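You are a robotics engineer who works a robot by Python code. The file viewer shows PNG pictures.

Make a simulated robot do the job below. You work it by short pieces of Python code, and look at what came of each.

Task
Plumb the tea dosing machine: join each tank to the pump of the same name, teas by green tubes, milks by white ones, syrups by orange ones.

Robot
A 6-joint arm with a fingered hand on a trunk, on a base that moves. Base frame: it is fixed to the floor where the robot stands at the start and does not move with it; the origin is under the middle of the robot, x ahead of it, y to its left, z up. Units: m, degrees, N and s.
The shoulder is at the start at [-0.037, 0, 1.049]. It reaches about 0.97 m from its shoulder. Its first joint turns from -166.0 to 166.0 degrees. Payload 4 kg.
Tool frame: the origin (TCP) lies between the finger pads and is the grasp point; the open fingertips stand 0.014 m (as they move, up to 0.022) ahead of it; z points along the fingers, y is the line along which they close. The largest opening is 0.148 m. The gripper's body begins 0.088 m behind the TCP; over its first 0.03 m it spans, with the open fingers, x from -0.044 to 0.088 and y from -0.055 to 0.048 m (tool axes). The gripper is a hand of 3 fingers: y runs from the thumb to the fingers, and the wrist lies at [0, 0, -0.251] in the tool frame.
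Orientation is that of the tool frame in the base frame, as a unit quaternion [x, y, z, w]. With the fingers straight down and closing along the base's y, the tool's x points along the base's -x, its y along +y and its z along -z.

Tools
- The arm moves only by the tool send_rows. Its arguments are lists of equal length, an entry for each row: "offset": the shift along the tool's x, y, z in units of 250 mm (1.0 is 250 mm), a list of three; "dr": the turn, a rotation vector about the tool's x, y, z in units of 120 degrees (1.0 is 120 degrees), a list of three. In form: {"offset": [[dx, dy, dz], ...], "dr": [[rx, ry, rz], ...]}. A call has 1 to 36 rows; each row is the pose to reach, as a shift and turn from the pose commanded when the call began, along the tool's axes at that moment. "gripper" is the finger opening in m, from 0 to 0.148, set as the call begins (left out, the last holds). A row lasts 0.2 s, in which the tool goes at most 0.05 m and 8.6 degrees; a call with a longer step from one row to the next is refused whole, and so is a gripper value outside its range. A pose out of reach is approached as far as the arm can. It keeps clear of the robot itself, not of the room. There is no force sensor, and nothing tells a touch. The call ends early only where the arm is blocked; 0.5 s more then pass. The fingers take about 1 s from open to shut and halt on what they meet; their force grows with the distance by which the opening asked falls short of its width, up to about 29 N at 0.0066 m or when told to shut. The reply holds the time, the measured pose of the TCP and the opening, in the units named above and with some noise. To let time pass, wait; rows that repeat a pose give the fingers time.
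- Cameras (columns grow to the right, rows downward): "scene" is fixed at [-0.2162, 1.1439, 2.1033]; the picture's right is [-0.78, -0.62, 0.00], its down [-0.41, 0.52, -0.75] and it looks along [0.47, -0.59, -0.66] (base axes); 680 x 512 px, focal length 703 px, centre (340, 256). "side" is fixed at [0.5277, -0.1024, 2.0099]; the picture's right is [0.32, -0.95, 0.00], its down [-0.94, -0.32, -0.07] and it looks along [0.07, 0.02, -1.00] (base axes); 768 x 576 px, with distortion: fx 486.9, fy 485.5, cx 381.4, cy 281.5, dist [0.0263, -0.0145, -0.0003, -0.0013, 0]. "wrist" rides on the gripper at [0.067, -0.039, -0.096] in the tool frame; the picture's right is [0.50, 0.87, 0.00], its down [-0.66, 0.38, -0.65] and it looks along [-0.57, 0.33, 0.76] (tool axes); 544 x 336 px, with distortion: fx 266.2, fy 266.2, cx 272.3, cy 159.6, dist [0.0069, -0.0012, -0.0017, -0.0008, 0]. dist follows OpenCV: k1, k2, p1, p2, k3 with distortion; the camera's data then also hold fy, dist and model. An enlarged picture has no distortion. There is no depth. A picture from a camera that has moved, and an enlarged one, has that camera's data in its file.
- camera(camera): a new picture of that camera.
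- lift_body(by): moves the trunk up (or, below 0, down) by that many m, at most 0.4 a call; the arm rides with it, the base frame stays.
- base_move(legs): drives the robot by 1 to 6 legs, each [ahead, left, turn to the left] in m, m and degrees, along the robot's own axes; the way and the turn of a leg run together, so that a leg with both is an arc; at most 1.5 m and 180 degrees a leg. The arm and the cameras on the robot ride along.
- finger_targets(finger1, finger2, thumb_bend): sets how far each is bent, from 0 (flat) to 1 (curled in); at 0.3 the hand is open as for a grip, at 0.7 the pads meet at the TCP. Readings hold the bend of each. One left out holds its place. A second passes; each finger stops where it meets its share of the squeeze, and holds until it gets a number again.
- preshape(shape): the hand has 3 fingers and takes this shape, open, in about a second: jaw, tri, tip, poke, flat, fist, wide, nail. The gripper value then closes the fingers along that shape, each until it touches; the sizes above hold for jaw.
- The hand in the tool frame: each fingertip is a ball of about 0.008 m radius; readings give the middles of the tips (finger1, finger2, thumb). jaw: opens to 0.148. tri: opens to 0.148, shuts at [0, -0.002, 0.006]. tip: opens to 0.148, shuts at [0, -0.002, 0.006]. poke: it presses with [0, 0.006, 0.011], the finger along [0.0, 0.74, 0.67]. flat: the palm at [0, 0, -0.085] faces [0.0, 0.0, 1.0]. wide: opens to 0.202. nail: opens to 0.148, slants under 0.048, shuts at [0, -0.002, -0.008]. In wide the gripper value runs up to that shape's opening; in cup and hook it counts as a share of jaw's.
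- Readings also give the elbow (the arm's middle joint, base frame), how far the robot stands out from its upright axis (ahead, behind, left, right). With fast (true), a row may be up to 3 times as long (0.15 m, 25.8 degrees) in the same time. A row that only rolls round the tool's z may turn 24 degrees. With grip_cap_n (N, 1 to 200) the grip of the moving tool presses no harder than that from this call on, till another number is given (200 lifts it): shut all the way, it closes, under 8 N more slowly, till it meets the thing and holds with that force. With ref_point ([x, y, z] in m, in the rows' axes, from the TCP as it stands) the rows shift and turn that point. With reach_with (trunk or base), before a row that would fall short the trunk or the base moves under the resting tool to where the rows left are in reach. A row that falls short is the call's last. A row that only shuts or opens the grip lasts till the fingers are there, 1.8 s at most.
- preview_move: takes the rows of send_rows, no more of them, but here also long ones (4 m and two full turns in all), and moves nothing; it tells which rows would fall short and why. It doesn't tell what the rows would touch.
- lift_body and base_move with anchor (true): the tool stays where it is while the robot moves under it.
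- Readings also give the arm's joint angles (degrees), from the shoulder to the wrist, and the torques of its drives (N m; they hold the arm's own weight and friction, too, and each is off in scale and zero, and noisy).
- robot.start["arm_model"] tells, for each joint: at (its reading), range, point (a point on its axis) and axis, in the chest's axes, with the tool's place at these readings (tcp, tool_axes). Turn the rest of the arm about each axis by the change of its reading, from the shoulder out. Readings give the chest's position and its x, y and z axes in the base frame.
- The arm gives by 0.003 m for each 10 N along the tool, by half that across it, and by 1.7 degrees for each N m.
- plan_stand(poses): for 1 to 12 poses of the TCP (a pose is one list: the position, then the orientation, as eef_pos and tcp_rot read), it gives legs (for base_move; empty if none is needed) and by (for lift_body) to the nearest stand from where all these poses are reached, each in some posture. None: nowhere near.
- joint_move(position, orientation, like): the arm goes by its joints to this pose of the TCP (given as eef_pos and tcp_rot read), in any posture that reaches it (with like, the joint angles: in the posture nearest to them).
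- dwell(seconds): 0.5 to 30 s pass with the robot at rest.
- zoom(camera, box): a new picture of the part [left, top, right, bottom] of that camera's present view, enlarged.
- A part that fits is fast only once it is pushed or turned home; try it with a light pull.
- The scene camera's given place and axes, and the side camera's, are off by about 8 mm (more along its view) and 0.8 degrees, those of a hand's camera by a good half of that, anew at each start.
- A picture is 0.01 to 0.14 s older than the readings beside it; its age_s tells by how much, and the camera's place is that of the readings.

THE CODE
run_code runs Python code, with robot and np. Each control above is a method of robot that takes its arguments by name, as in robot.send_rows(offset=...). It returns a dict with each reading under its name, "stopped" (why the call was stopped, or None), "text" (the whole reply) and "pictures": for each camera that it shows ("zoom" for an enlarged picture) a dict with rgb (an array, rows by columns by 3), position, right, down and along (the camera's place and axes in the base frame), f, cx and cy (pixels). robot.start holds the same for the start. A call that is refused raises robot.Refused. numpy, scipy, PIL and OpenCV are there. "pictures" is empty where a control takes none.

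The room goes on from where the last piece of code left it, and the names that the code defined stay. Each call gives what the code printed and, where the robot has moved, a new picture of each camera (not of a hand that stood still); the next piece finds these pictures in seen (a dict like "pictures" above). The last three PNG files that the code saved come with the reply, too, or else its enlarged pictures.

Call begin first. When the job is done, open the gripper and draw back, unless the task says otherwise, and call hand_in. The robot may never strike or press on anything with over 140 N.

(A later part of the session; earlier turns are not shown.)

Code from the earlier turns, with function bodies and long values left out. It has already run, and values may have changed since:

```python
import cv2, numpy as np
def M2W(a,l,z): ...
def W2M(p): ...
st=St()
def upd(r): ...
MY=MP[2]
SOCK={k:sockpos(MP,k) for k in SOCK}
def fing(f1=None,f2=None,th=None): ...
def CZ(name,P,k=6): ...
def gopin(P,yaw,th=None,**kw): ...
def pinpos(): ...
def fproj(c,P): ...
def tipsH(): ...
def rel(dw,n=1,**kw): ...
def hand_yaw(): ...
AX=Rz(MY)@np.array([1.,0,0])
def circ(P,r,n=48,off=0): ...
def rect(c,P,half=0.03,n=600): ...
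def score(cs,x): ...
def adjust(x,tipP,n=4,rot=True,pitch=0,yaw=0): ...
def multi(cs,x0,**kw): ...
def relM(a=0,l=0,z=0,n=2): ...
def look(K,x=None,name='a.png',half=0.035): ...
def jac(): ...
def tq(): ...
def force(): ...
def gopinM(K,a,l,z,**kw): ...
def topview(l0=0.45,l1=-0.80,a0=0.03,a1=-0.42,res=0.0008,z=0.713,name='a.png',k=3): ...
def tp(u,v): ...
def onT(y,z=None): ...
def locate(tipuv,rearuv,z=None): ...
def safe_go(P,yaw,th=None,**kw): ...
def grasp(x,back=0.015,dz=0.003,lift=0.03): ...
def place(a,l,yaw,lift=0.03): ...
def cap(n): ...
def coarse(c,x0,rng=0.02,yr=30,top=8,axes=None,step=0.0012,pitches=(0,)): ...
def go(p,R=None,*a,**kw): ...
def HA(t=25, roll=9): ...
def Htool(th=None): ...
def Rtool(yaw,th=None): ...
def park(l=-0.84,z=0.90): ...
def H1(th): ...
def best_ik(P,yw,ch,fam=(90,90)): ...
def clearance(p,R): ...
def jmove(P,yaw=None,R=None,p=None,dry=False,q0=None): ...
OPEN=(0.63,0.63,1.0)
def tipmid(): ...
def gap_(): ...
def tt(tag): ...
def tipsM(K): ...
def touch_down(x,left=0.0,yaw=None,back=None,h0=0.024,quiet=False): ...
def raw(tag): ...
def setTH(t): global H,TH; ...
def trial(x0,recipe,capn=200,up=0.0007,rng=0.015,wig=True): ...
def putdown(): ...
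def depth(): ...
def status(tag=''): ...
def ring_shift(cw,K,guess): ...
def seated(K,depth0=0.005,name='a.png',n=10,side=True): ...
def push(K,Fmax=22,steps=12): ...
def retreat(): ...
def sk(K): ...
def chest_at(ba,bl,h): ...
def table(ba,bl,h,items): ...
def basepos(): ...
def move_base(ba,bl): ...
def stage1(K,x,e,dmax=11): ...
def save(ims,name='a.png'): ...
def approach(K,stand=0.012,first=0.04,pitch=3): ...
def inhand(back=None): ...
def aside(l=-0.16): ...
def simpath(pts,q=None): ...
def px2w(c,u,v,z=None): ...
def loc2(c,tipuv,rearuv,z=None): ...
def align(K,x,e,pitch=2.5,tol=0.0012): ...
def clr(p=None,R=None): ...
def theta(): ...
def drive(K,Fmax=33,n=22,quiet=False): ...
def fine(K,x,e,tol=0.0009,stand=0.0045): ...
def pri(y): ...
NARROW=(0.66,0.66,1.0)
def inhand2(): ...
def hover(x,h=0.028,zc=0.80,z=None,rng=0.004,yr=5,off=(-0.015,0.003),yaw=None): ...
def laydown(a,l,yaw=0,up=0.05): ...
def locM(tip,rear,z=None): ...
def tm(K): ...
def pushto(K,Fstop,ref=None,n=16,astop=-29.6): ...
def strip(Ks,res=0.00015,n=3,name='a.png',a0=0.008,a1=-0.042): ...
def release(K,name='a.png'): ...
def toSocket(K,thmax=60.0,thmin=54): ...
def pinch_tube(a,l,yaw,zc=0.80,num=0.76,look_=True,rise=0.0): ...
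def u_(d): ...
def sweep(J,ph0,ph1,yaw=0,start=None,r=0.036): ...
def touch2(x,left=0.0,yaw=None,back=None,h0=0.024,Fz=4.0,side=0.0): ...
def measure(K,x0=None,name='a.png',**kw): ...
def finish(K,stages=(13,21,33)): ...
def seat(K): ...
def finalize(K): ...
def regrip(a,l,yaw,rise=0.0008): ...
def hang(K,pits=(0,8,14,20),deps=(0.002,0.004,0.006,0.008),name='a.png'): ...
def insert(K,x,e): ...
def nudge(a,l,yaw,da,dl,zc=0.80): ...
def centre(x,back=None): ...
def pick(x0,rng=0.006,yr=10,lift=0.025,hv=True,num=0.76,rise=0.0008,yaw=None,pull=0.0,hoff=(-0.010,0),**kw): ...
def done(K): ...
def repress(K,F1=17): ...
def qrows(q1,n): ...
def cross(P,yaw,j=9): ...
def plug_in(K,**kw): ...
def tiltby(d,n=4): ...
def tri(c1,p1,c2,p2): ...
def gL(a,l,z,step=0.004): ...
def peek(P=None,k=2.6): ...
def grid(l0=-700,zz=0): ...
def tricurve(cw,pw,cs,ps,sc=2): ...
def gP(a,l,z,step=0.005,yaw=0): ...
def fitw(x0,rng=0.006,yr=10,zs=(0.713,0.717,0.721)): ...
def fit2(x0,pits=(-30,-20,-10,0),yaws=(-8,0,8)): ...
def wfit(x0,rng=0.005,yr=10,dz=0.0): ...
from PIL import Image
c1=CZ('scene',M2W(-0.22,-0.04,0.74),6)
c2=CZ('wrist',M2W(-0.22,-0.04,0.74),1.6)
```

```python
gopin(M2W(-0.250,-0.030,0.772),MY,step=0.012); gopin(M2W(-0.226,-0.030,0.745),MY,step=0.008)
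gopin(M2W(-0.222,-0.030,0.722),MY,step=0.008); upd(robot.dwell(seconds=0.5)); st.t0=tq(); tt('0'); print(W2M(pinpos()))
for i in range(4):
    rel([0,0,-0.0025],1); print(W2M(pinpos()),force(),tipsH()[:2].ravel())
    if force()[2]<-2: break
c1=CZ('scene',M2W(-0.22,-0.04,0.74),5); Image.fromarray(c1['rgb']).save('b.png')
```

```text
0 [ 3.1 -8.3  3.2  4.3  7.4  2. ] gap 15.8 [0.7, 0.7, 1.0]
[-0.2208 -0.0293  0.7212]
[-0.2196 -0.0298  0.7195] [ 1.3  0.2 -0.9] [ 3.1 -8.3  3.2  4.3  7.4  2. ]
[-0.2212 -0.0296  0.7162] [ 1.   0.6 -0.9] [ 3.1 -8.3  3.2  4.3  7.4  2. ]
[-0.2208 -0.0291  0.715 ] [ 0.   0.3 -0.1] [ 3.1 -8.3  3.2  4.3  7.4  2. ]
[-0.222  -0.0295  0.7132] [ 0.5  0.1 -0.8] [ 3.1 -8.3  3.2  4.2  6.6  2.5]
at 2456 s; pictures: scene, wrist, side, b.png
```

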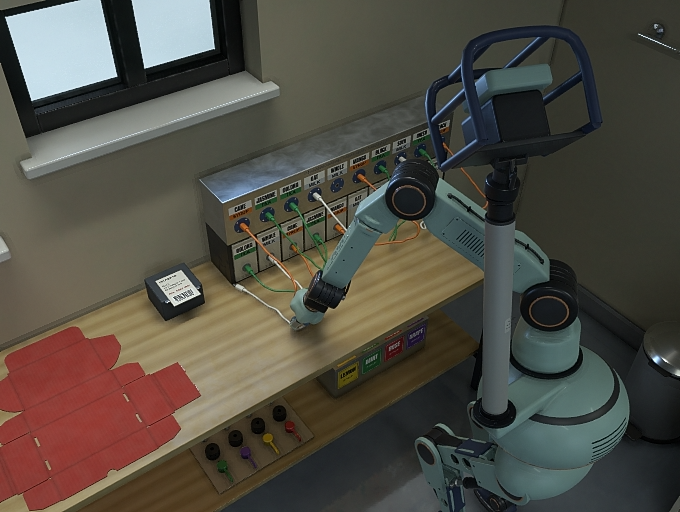

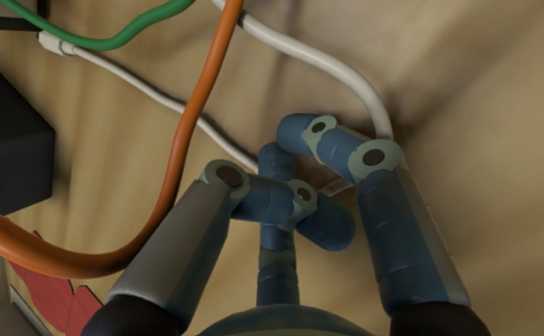

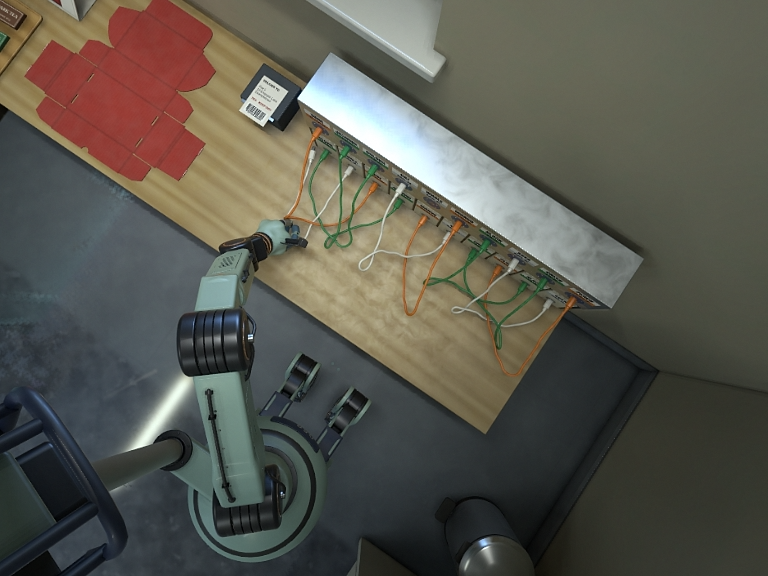

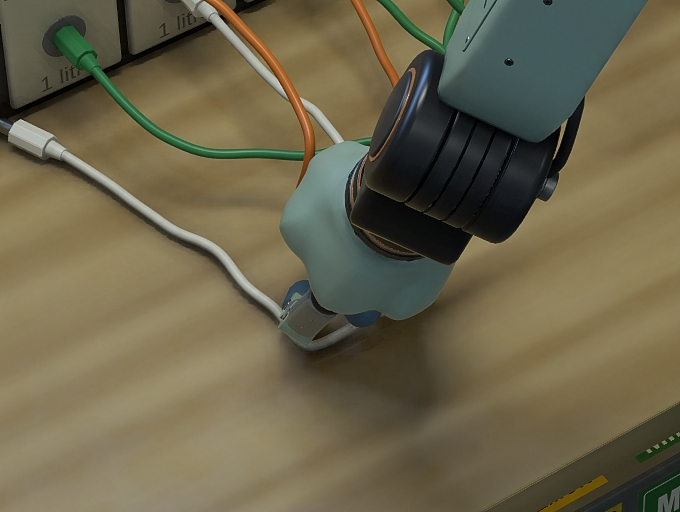

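```python
for (a,l) in [(-0.25,-0.022),(-0.275,0.01),(-0.29,0.06)]:
    gopin(M2W(a,l,0.7130),MY,step=0.008); print(W2M(pinpos()),force(),tipsH()[:2].ravel())
c1=CZ('scene',M2W(-0.18,0.02,0.74),3.5); Image.fromarray(c1['rgb']).save('b.png')
```

```text
[-0.2487 -0.0215  0.7114] [-1.2 -0.  -1.5] [ 4.6 -8.3  2.6  4.2  6.6  2.5]
[-0.275   0.0093  0.7137] [-0.1  0.4 -0.7] [ 4.6 -8.3  2.6  4.9  7.4  3.4]
[-0.2912  0.0603  0.714 ] [-0.7  1.5 -0.1] [ 4.6 -8.3  2.6  5.1  6.2  3. ]
at 2462 s; pictures: scene, wrist, side, b.png
```

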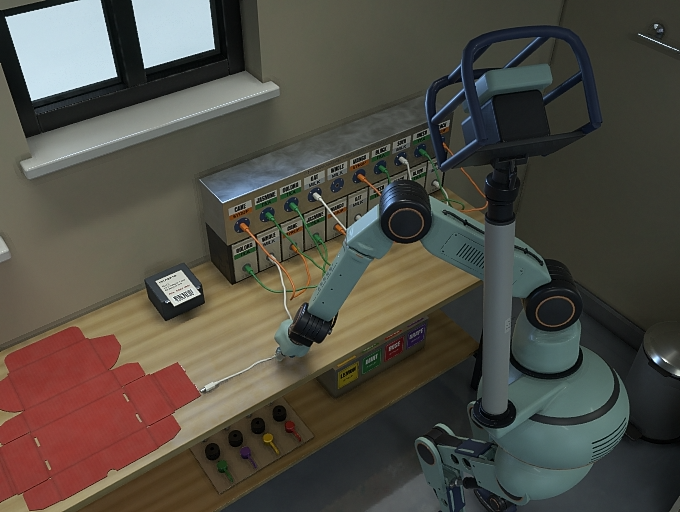

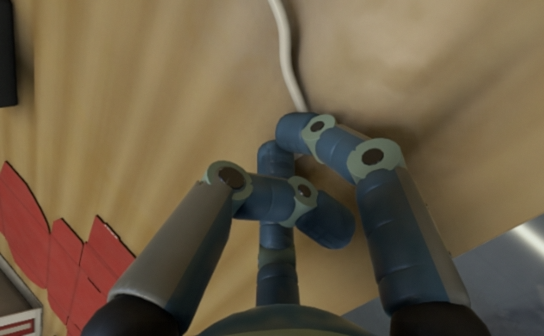

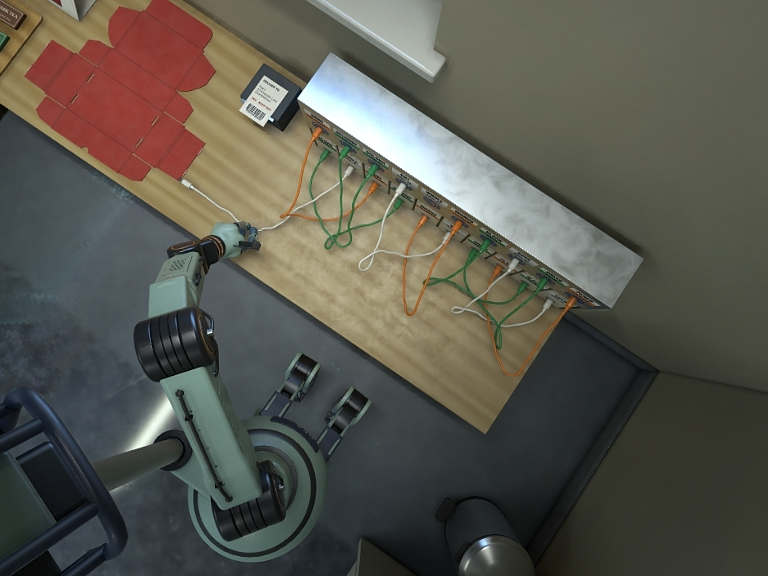

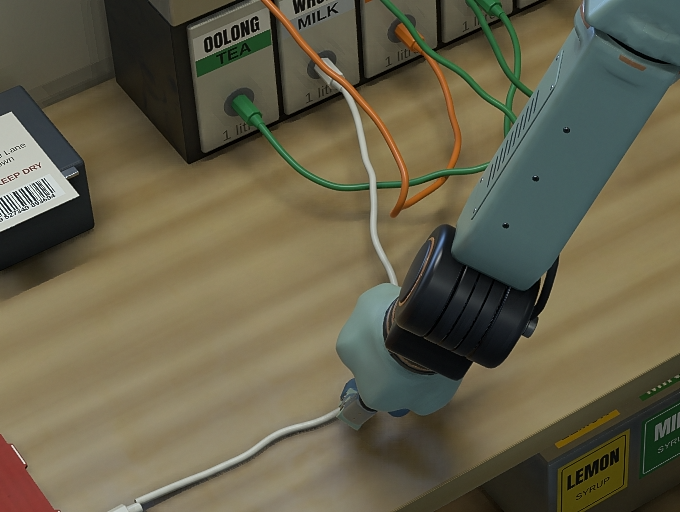

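```python
o=topview(0.45,-0.25,0.05,-0.42,0.0006)
```

```text
at 2462 s; pictures: a.png
```

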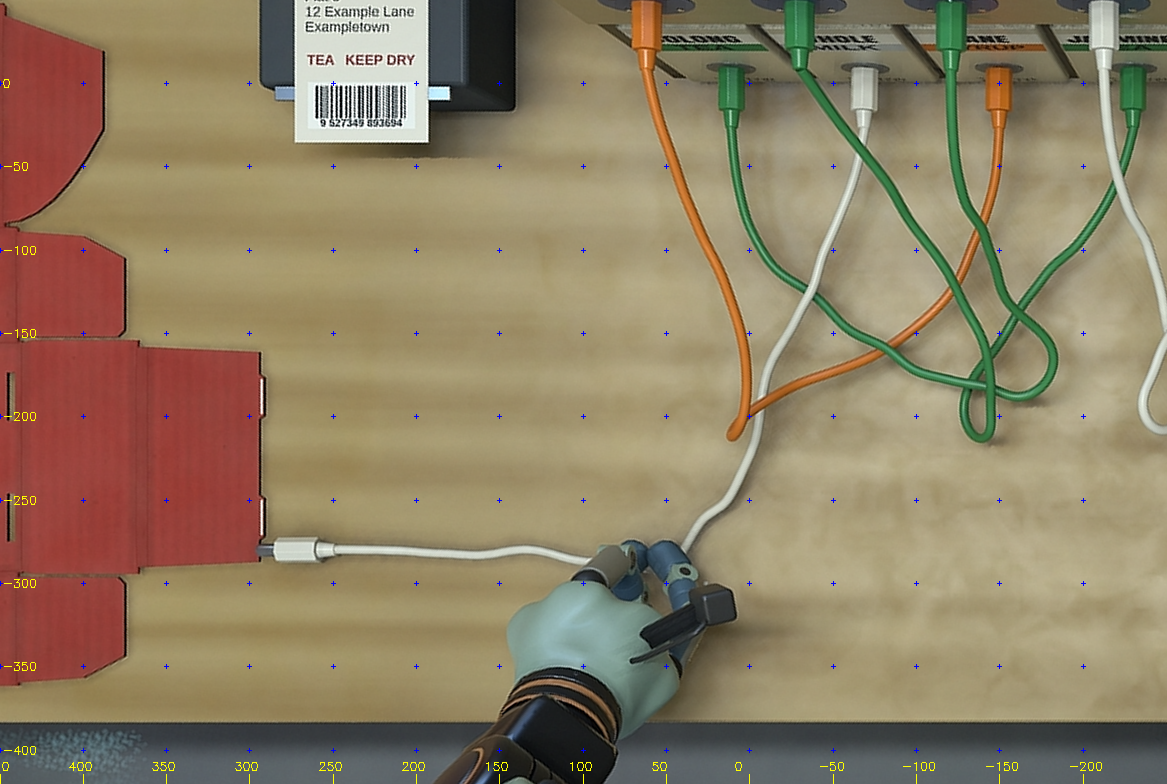

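```python
gopin(M2W(-0.278,0.052,0.7140),MY,step=0.004); gopin(M2W(-0.262,0.055,0.7140),MY,step=0.004); gopin(M2W(-0.258,0.058,0.735),MY,step=0.006)
gopin(M2W(-0.275,0.065,0.80),MY,step=0.012); gopin(M2W(-0.33,0.0,0.90),MY,step=0.02)
o=topview(0.45,-0.25,0.05,-0.42,0.0006)
```

```text
at 2471 s; pictures: scene, wrist, side, a.png
```

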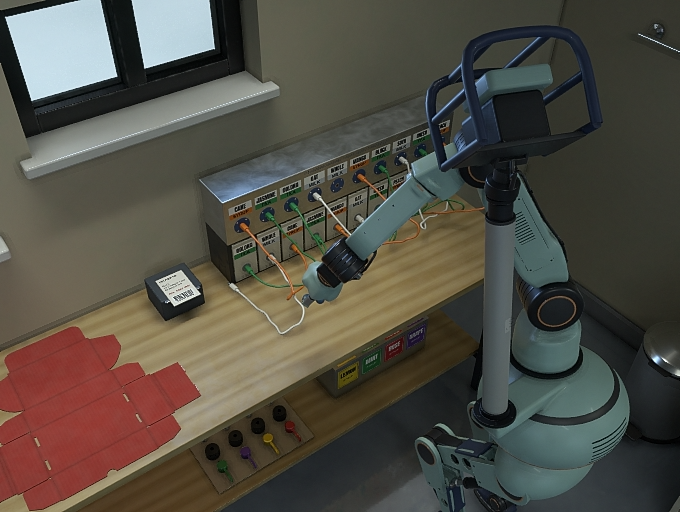

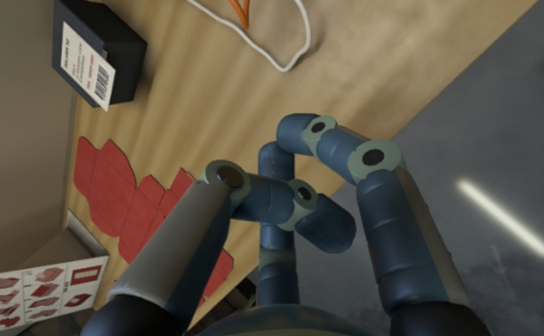

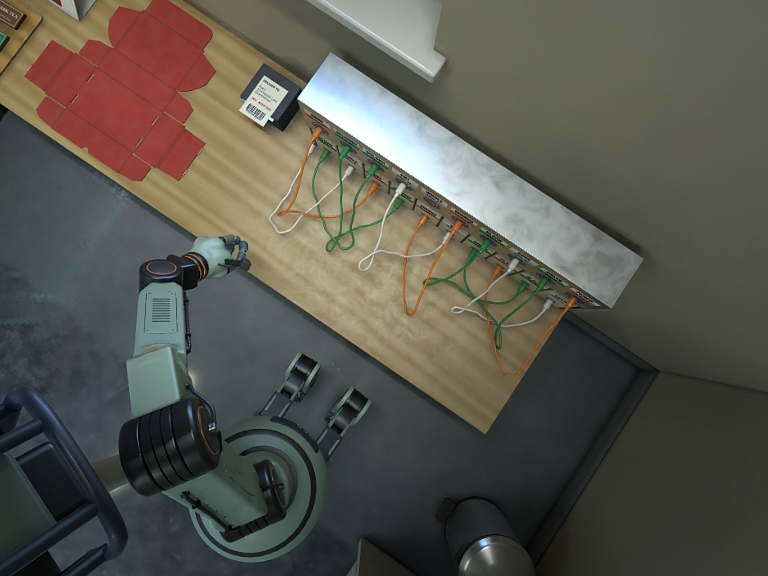

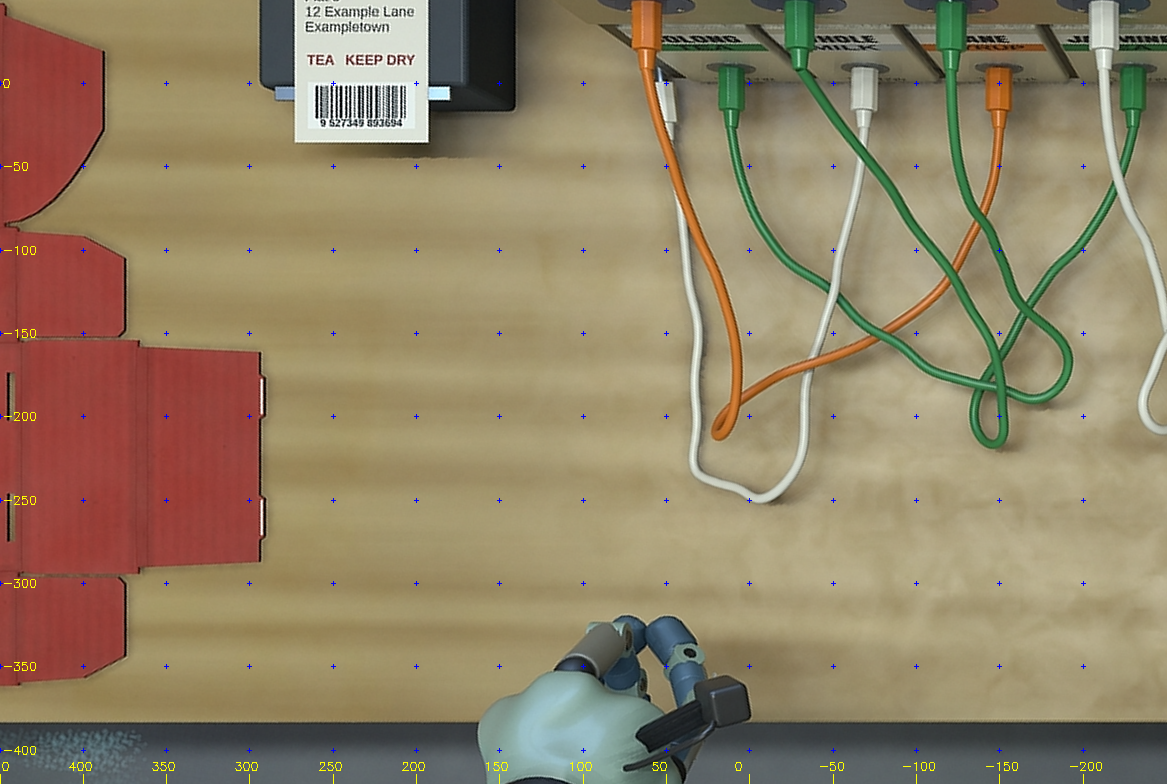

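```python
fing(*OPEN); tt('open')
gopin(M2W(-0.29,0.033,0.79),MY,step=0.02); gopin(M2W(-0.225,0.033,0.765),MY,step=0.012); gopin(M2W(-0.205,0.033,0.738),MY,step=0.008); upd(robot.dwell(seconds=0.5))
print(W2M(pinpos()))
cw=CZ('wrist',M2W(-0.20,0.033,0.715),2.2); im=cw['rgb'].copy()
for a in (-0.22,-0.2,-0.18,-0.16):
    u=fproj(cw,M2W(a,0.033,0.709)[None])[0]; cv2.drawMarker(im,(int(u[0]),int(u[1])),(255,0,255),cv2.MARKER_CROSS,8)
Image.fromarray(im).save('b.png')
```

```text
open [ -1.3 -17.3  -0.6  -1.6  18.   -1.3] gap 35.3 [0.63, 0.63, 1.0]
[-0.2036  0.034   0.7384]
at 2477 s; pictures: scene, wrist, side, b.png
```

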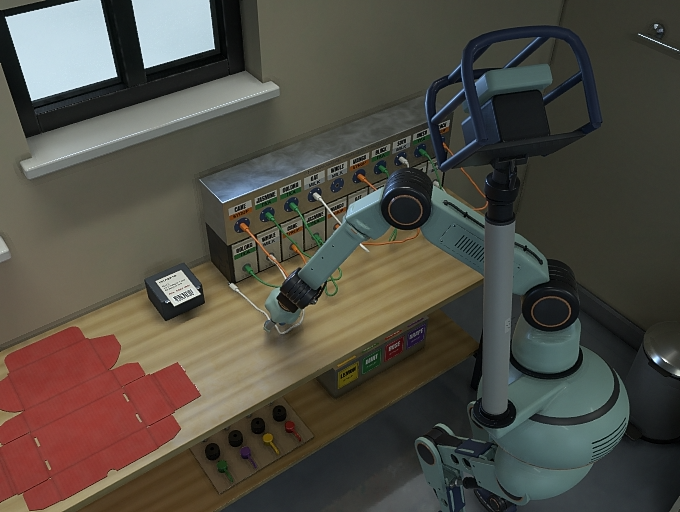

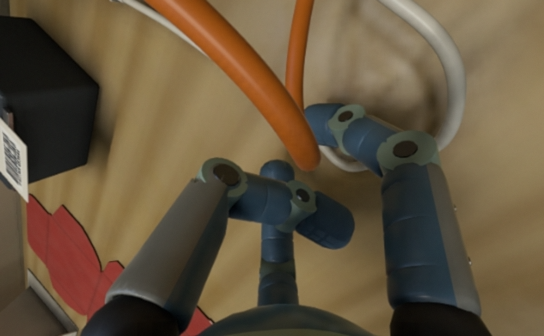

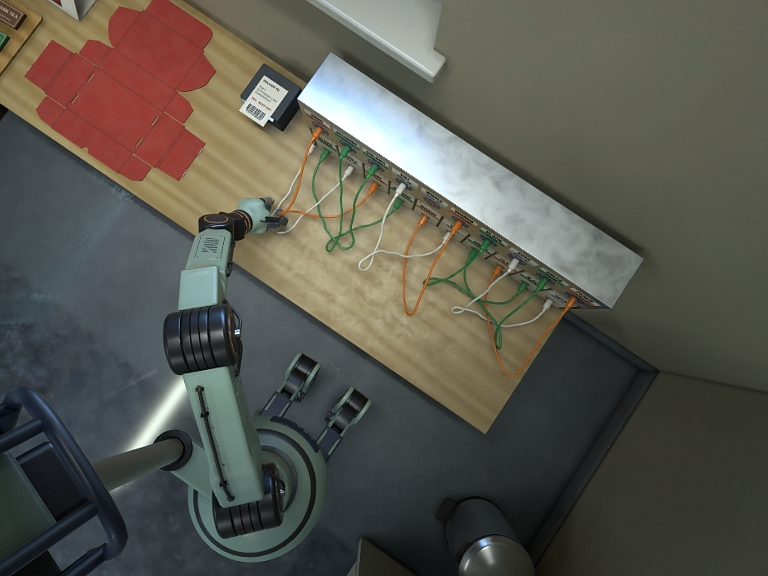

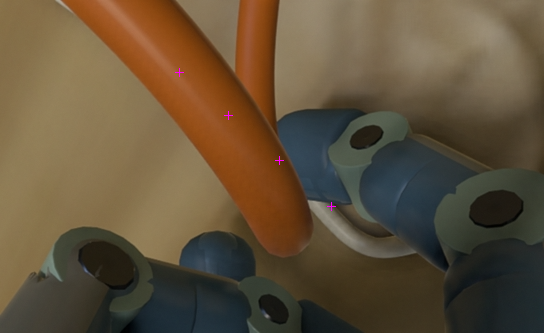

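```python
gopin(M2W(-0.207,0.034,0.722),MY,step=0.006); upd(robot.dwell(seconds=0.5)); st.t0=tq()
gopin(M2W(-0.207,0.034,0.7150),MY,step=0.004); print(W2M(pinpos()),force()); fing(*NARROW); tt('n')
gopin(M2W(-0.215,0.060,0.7143),MY+5,step=0.006); print(W2M(pinpos()),force())
gopin(M2W(-0.215,0.095,0.7143),MY+15,step=0.006); print(W2M(pinpos()),force(),st.q); tt('n')
c1=CZ('scene',M2W(-0.15,0.10,0.72),3.5); Image.fromarray(c1['rgb']).save('b.png')
```

```text
[-0.2073  0.0332  0.7167] [ 0.4  0.  -0.1]
n [  0.1 -13.2   0.4   0.1  13.4   0.3] gap 26.6 [0.66, 0.66, 1.0]
[-0.2152  0.0601  0.7143] [ 0.1  0.4 -0.3]
[-0.2149  0.0953  0.7142] [-0.4  0.7  0.5] [-46.7  50.   88.6  98.2 -23.2 103.6]
n [  0.9 -14.   -0.5   0.1  13.4   0.3] gap 27.4 [0.66, 0.66, 1.0]
at 2483 s; pictures: scene, wrist, side, b.png
```

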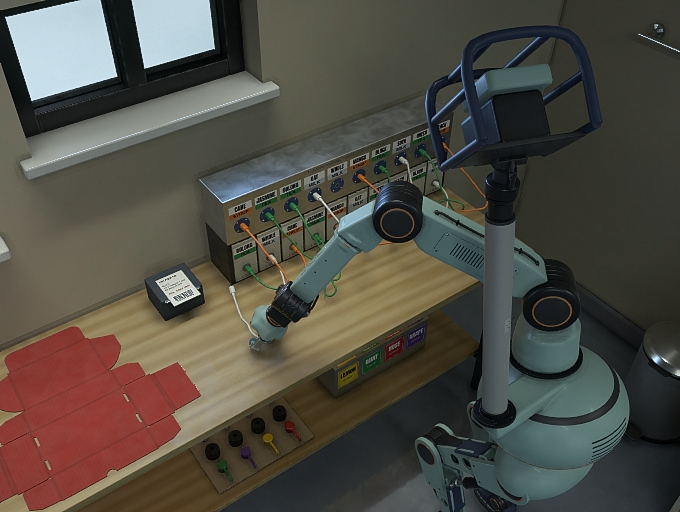

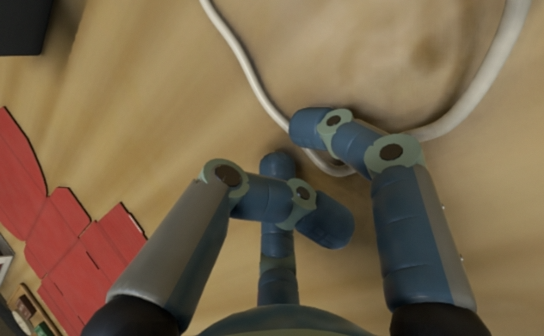

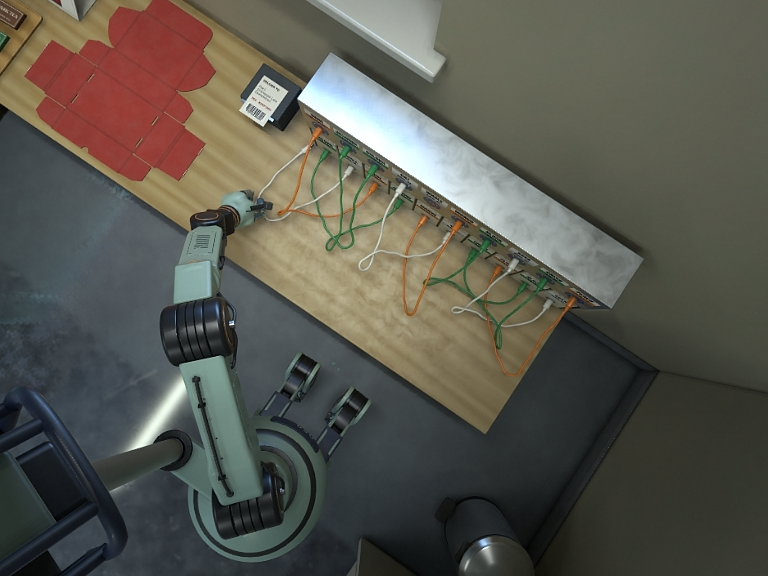

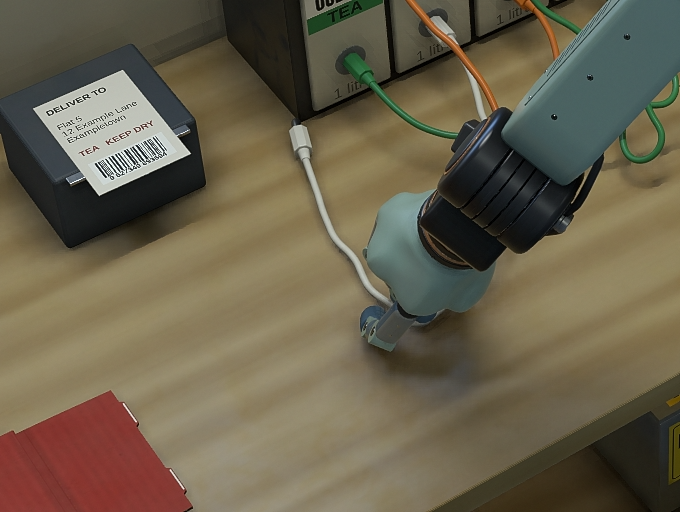

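```python
gopin(M2W(-0.185,0.108,0.7140),MY+15,step=0.005); print(W2M(pinpos()),force())
gopin(M2W(-0.165,0.135,0.7140),MY+20,step=0.005); print(W2M(pinpos()),force(),st.q); tt('n')
o=topview(0.35,-0.15,0.05,-0.35,0.0005)
```

```text
[-0.185   0.1075  0.7123] [-0.5  1.2  1.2]
[-0.1636  0.1365  0.717 ] [-1.1  0.9  2.7] [-45.1  56.5  72.  120.4 -23.   74.6]
n [  0.9 -14.   -0.5   0.1  13.4   0.3] gap 27.4 [0.66, 0.66, 1.0]
at 2487 s; pictures: scene, wrist, side, a.png
```

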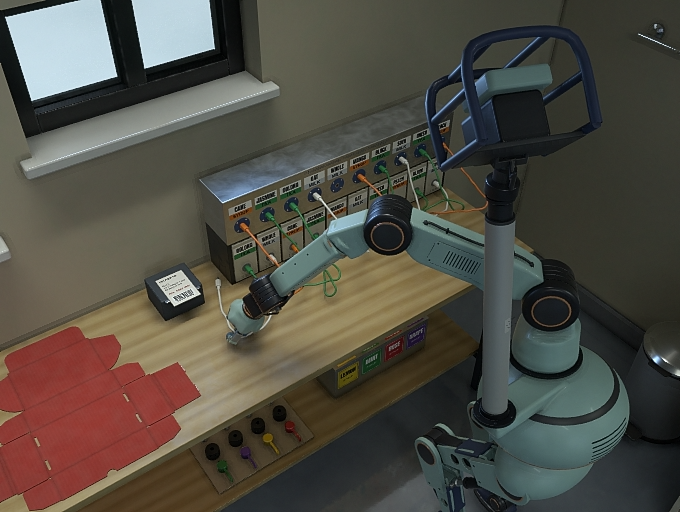

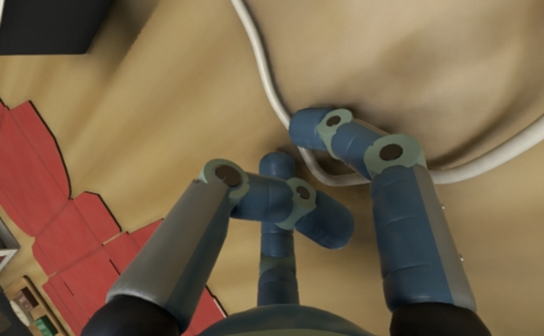

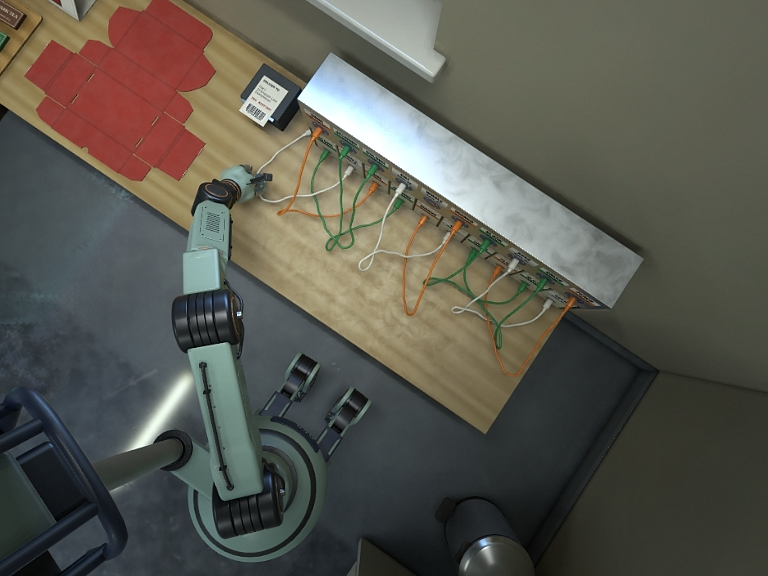

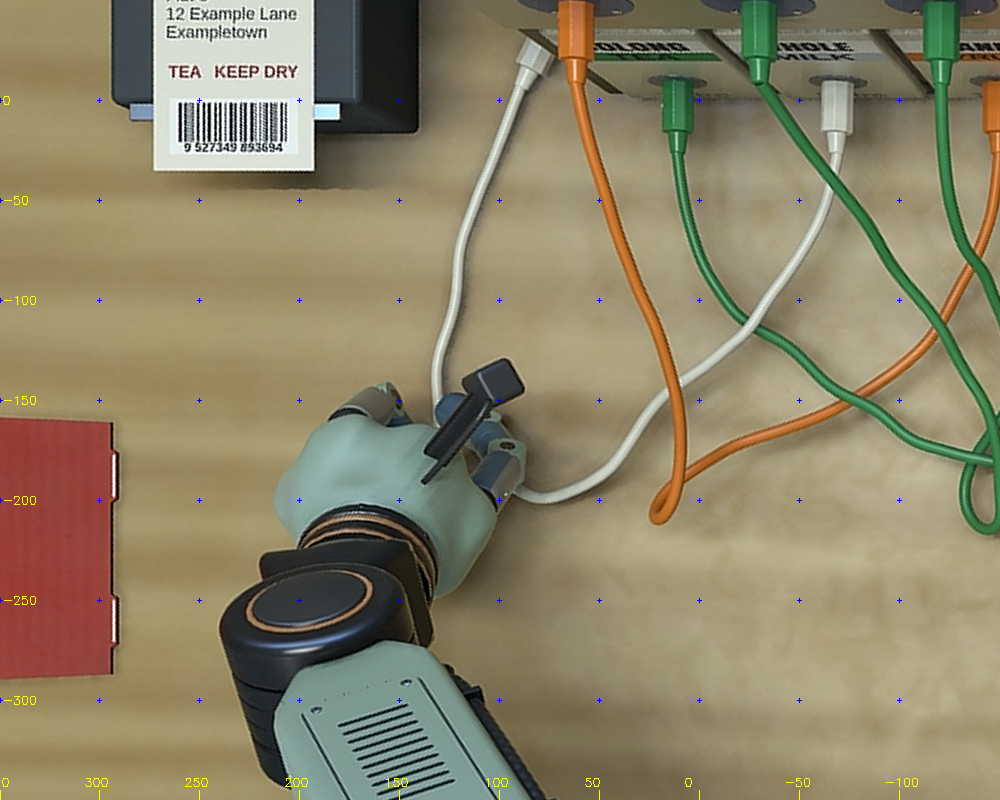

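```python
def slide(a,l,yaw,z=0.7142,d=0.012):
    P0=W2M(pinpos()); y0=hand_yaw()-MY; n=max(1,int(np.ceil(max(np.hypot(a-P0[0],l-P0[1])/d,abs(yaw-y0)/5))))
    for s in np.arange(1,n+1)/n:
        gopin(M2W(P0[0]+s*(a-P0[0]),P0[1]+s*(l-P0[1]),z),MY+y0+s*(yaw-y0),step=0.006)
    print(W2M(pinpos()),round(hand_yaw()-MY,1),force(),gap_(),st.q)
rel([0,0,0.7142-pinpos()[2]],1)
slide(-0.22,0.135,20,d=0.02); slide(-0.275,0.15,28,d=0.02)
o=topview(0.35,-0.15,0.05,-0.40,0.0005)
```

```text
[-0.2205  0.1346  0.7147] 20.3 [-3.5  0.5 -2.2] 26.5 [-48.8  52.6  82.9 105.4 -22.7  93. ]
[-0.2745  0.1493  0.7151] 28.0 [-8.4  2.8 -3.2] 33.9 [-52.1  50.   90.5  93.  -19.8 102.4]
at 2496 s; pictures: scene, wrist, side, a.png
```

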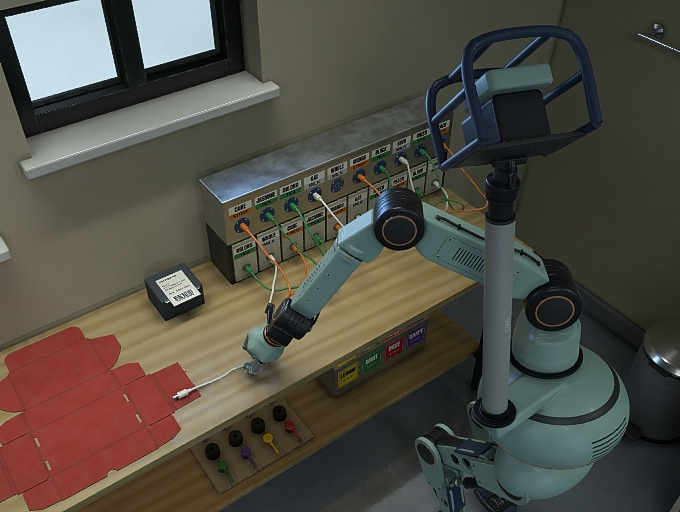

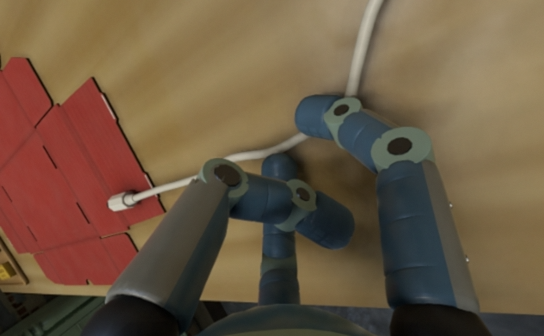

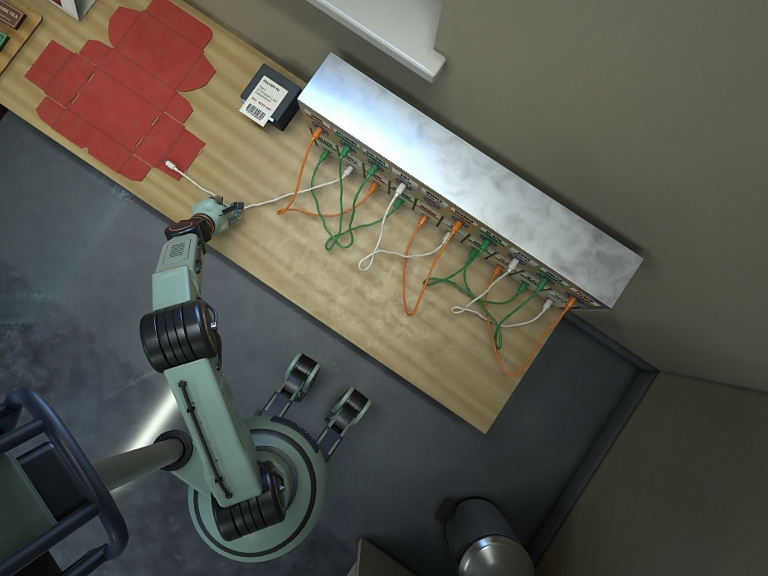

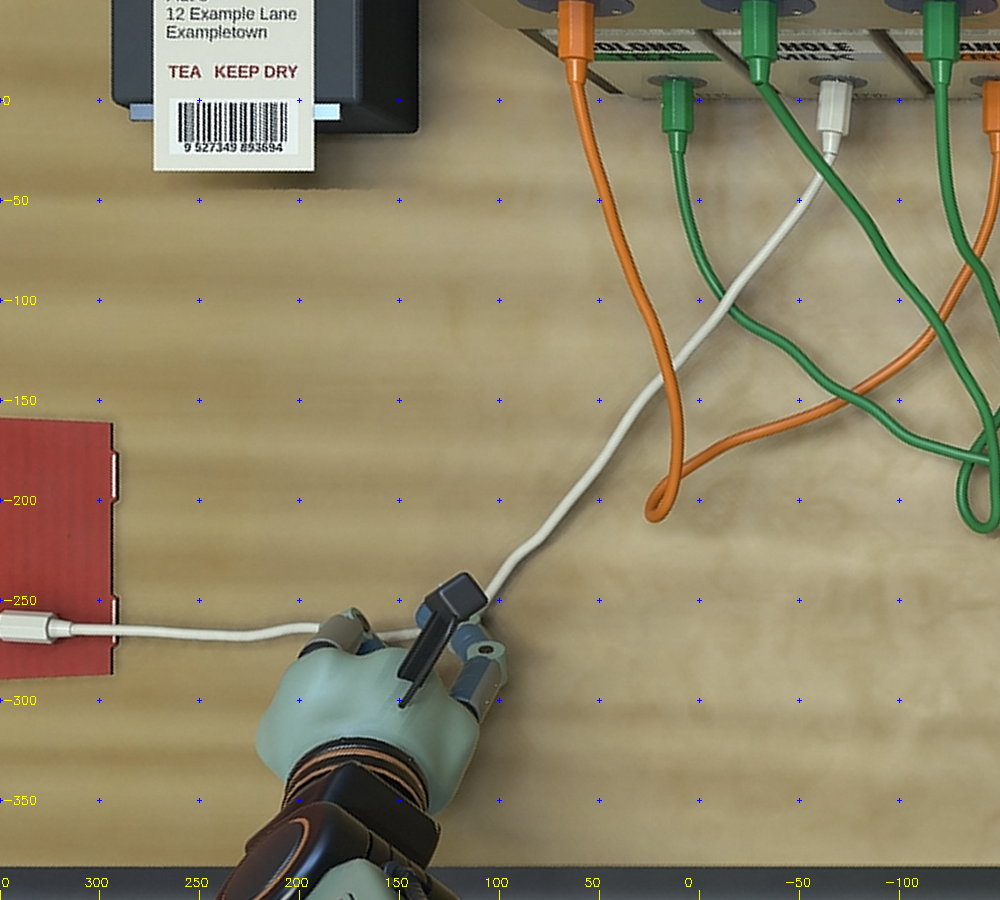

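```python
slide(-0.262,0.137,28,d=0.007)
slide(-0.252,0.128,28,d=0.007); tt('n')
c3=CZ('side',SOCK[('T',1)]-0.015*AX,6); c4=CZ('scene',SOCK[('T',1)]-0.015*AX,6)
a=cv2.resize(c3['rgb'][188:388,284:484],None,fx=2.5,fy=2.5,interpolation=cv2.INTER_CUBIC); b=cv2.resize(c4['rgb'][156:356,240:440],None,fx=2.5,fy=2.5,interpolation=cv2.INTER_CUBIC)
Image.fromarray(np.hstack([a,b])).save('b.png')
cw=CZ('wrist',pinpos(),2.5); Image.fromarray(cw['rgb']).save('c.png')
```

```text
[-0.2618  0.1381  0.7141] 28.1 [ 0.5  1.9 -3.8] 23.0 [-50.4  49.4  91.3  91.  -18.5 103.1]
[-0.2522  0.1269  0.7148] 27.8 [-0.4  0.1  0.3] 27.8 [-49.1  49.1  91.8  88.6 -18.2 104.5]
n [ -0.2 -13.5  -0.5  -0.4  14.3   0.7] gap 27.8 [0.67, 0.66, 1.0]
at 2502 s; pictures: scene, wrist, side, b.png, c.png
```

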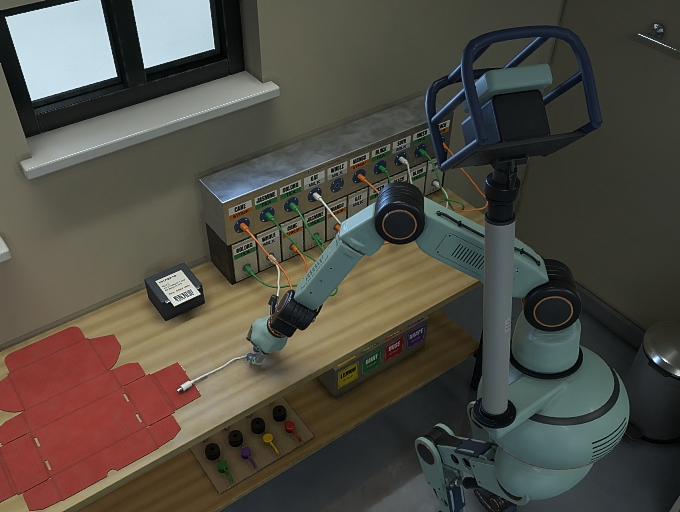

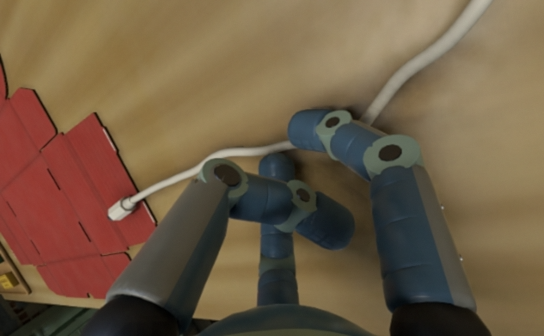

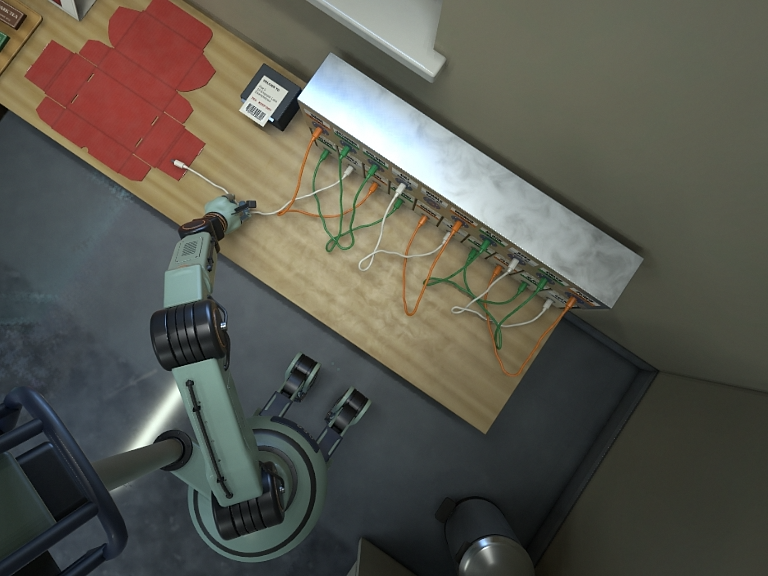

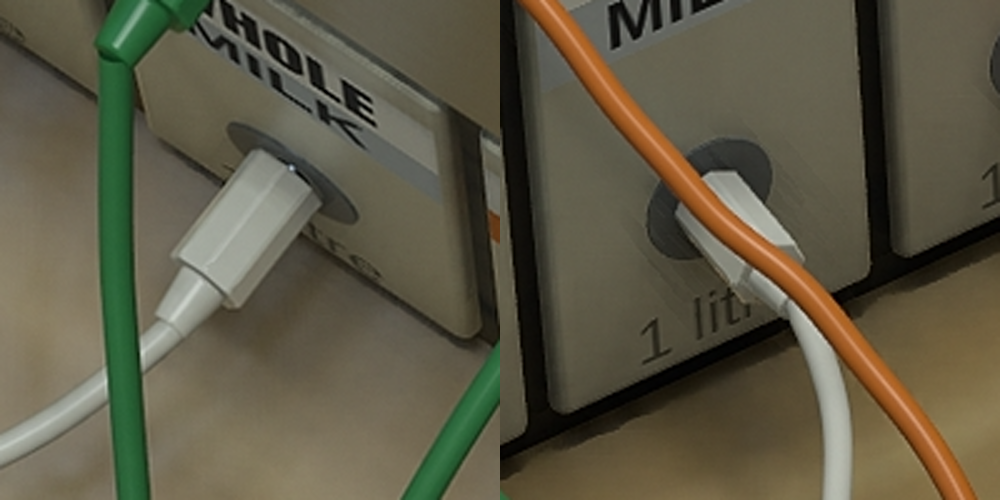

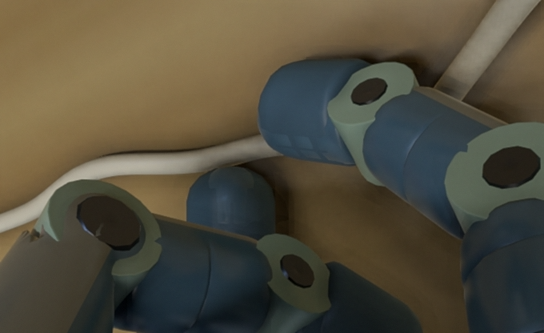

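```python
slide(-0.245,0.112,20,d=0.005)
c1=CZ('scene',M2W(-0.15,0.15,0.72),2.8); Image.fromarray(c1['rgb']).save('b.png')
slide(-0.243,0.095,12,d=0.005)
c1=CZ('scene',M2W(-0.15,0.15,0.72),2.8); Image.fromarray(c1['rgb']).save('c.png')
```

```text
[-0.2466  0.1108  0.7146] 19.8 [-0.2 -0.1  0.1] 27.2 [-49.3  49.1  91.9  92.  -22.6 108.2]
[-0.2441  0.0965  0.7134] 12.0 [-0.5 -0.3  0.8] 26.5 [-49.5  49.1  92.   95.7 -26.3 111.8]
at 2509 s; pictures: scene, wrist, side, b.png, c.png
```

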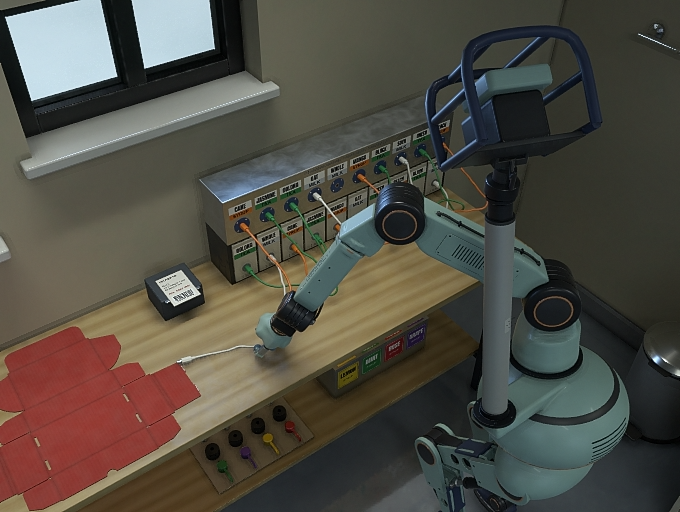

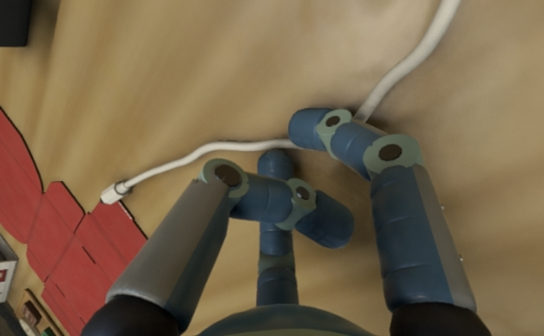

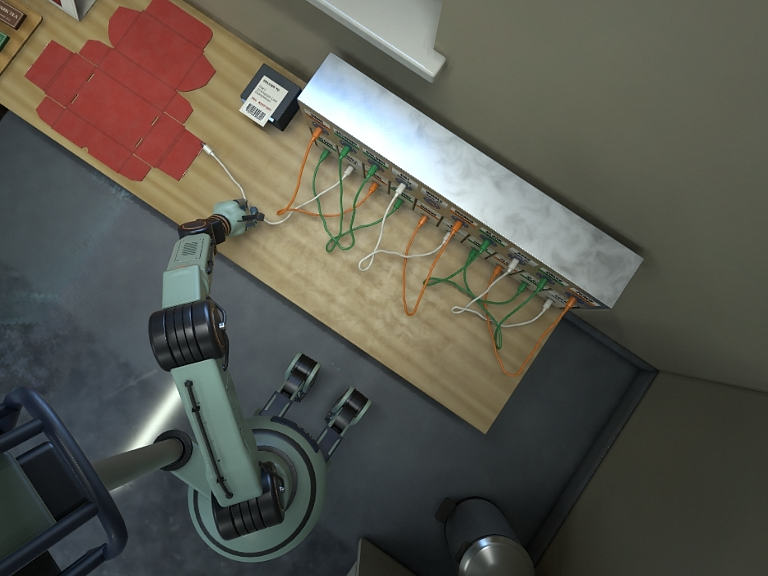

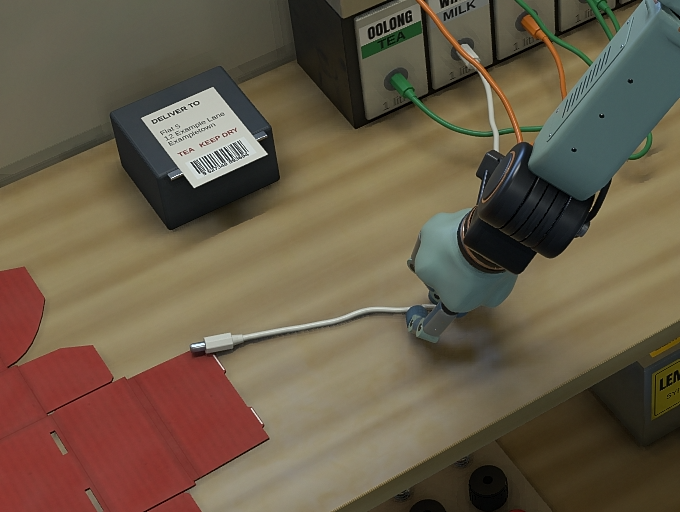

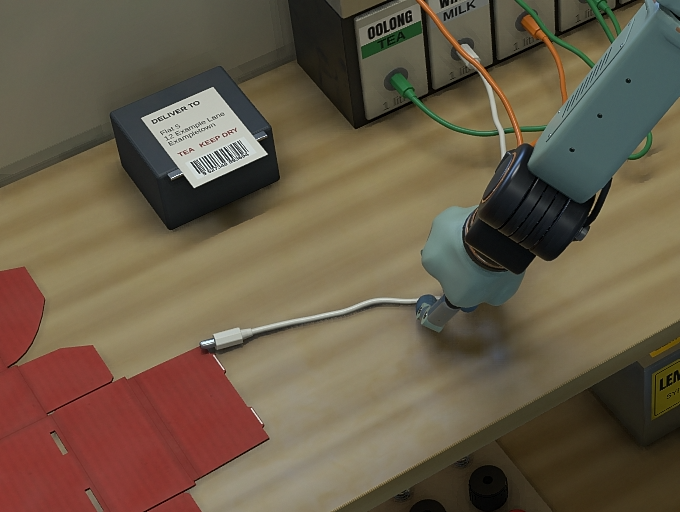

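```python
slide(-0.240,0.075,8,d=0.005)
c1=CZ('scene',M2W(-0.15,0.15,0.72),2.8); Image.fromarray(c1['rgb']).save('b.png')
slide(-0.238,0.055,5,d=0.005)
c1=CZ('scene',M2W(-0.15,0.15,0.72),2.8); Image.fromarray(c1['rgb']).save('c.png')
```

```text
[-0.2389  0.0754  0.7152] 8.1 [-0.4 -0.4 -0.2] 27.0 [-48.6  48.3  93.7  94.9 -27.9 115.5]
[-0.2386  0.0568  0.7132] 4.7 [-0.7 -1.3 -0.4] 26.0 [-47.7  47.5  95.4  94.7 -28.9 118.1]
at 2516 s; pictures: scene, wrist, side, b.png, c.png
```

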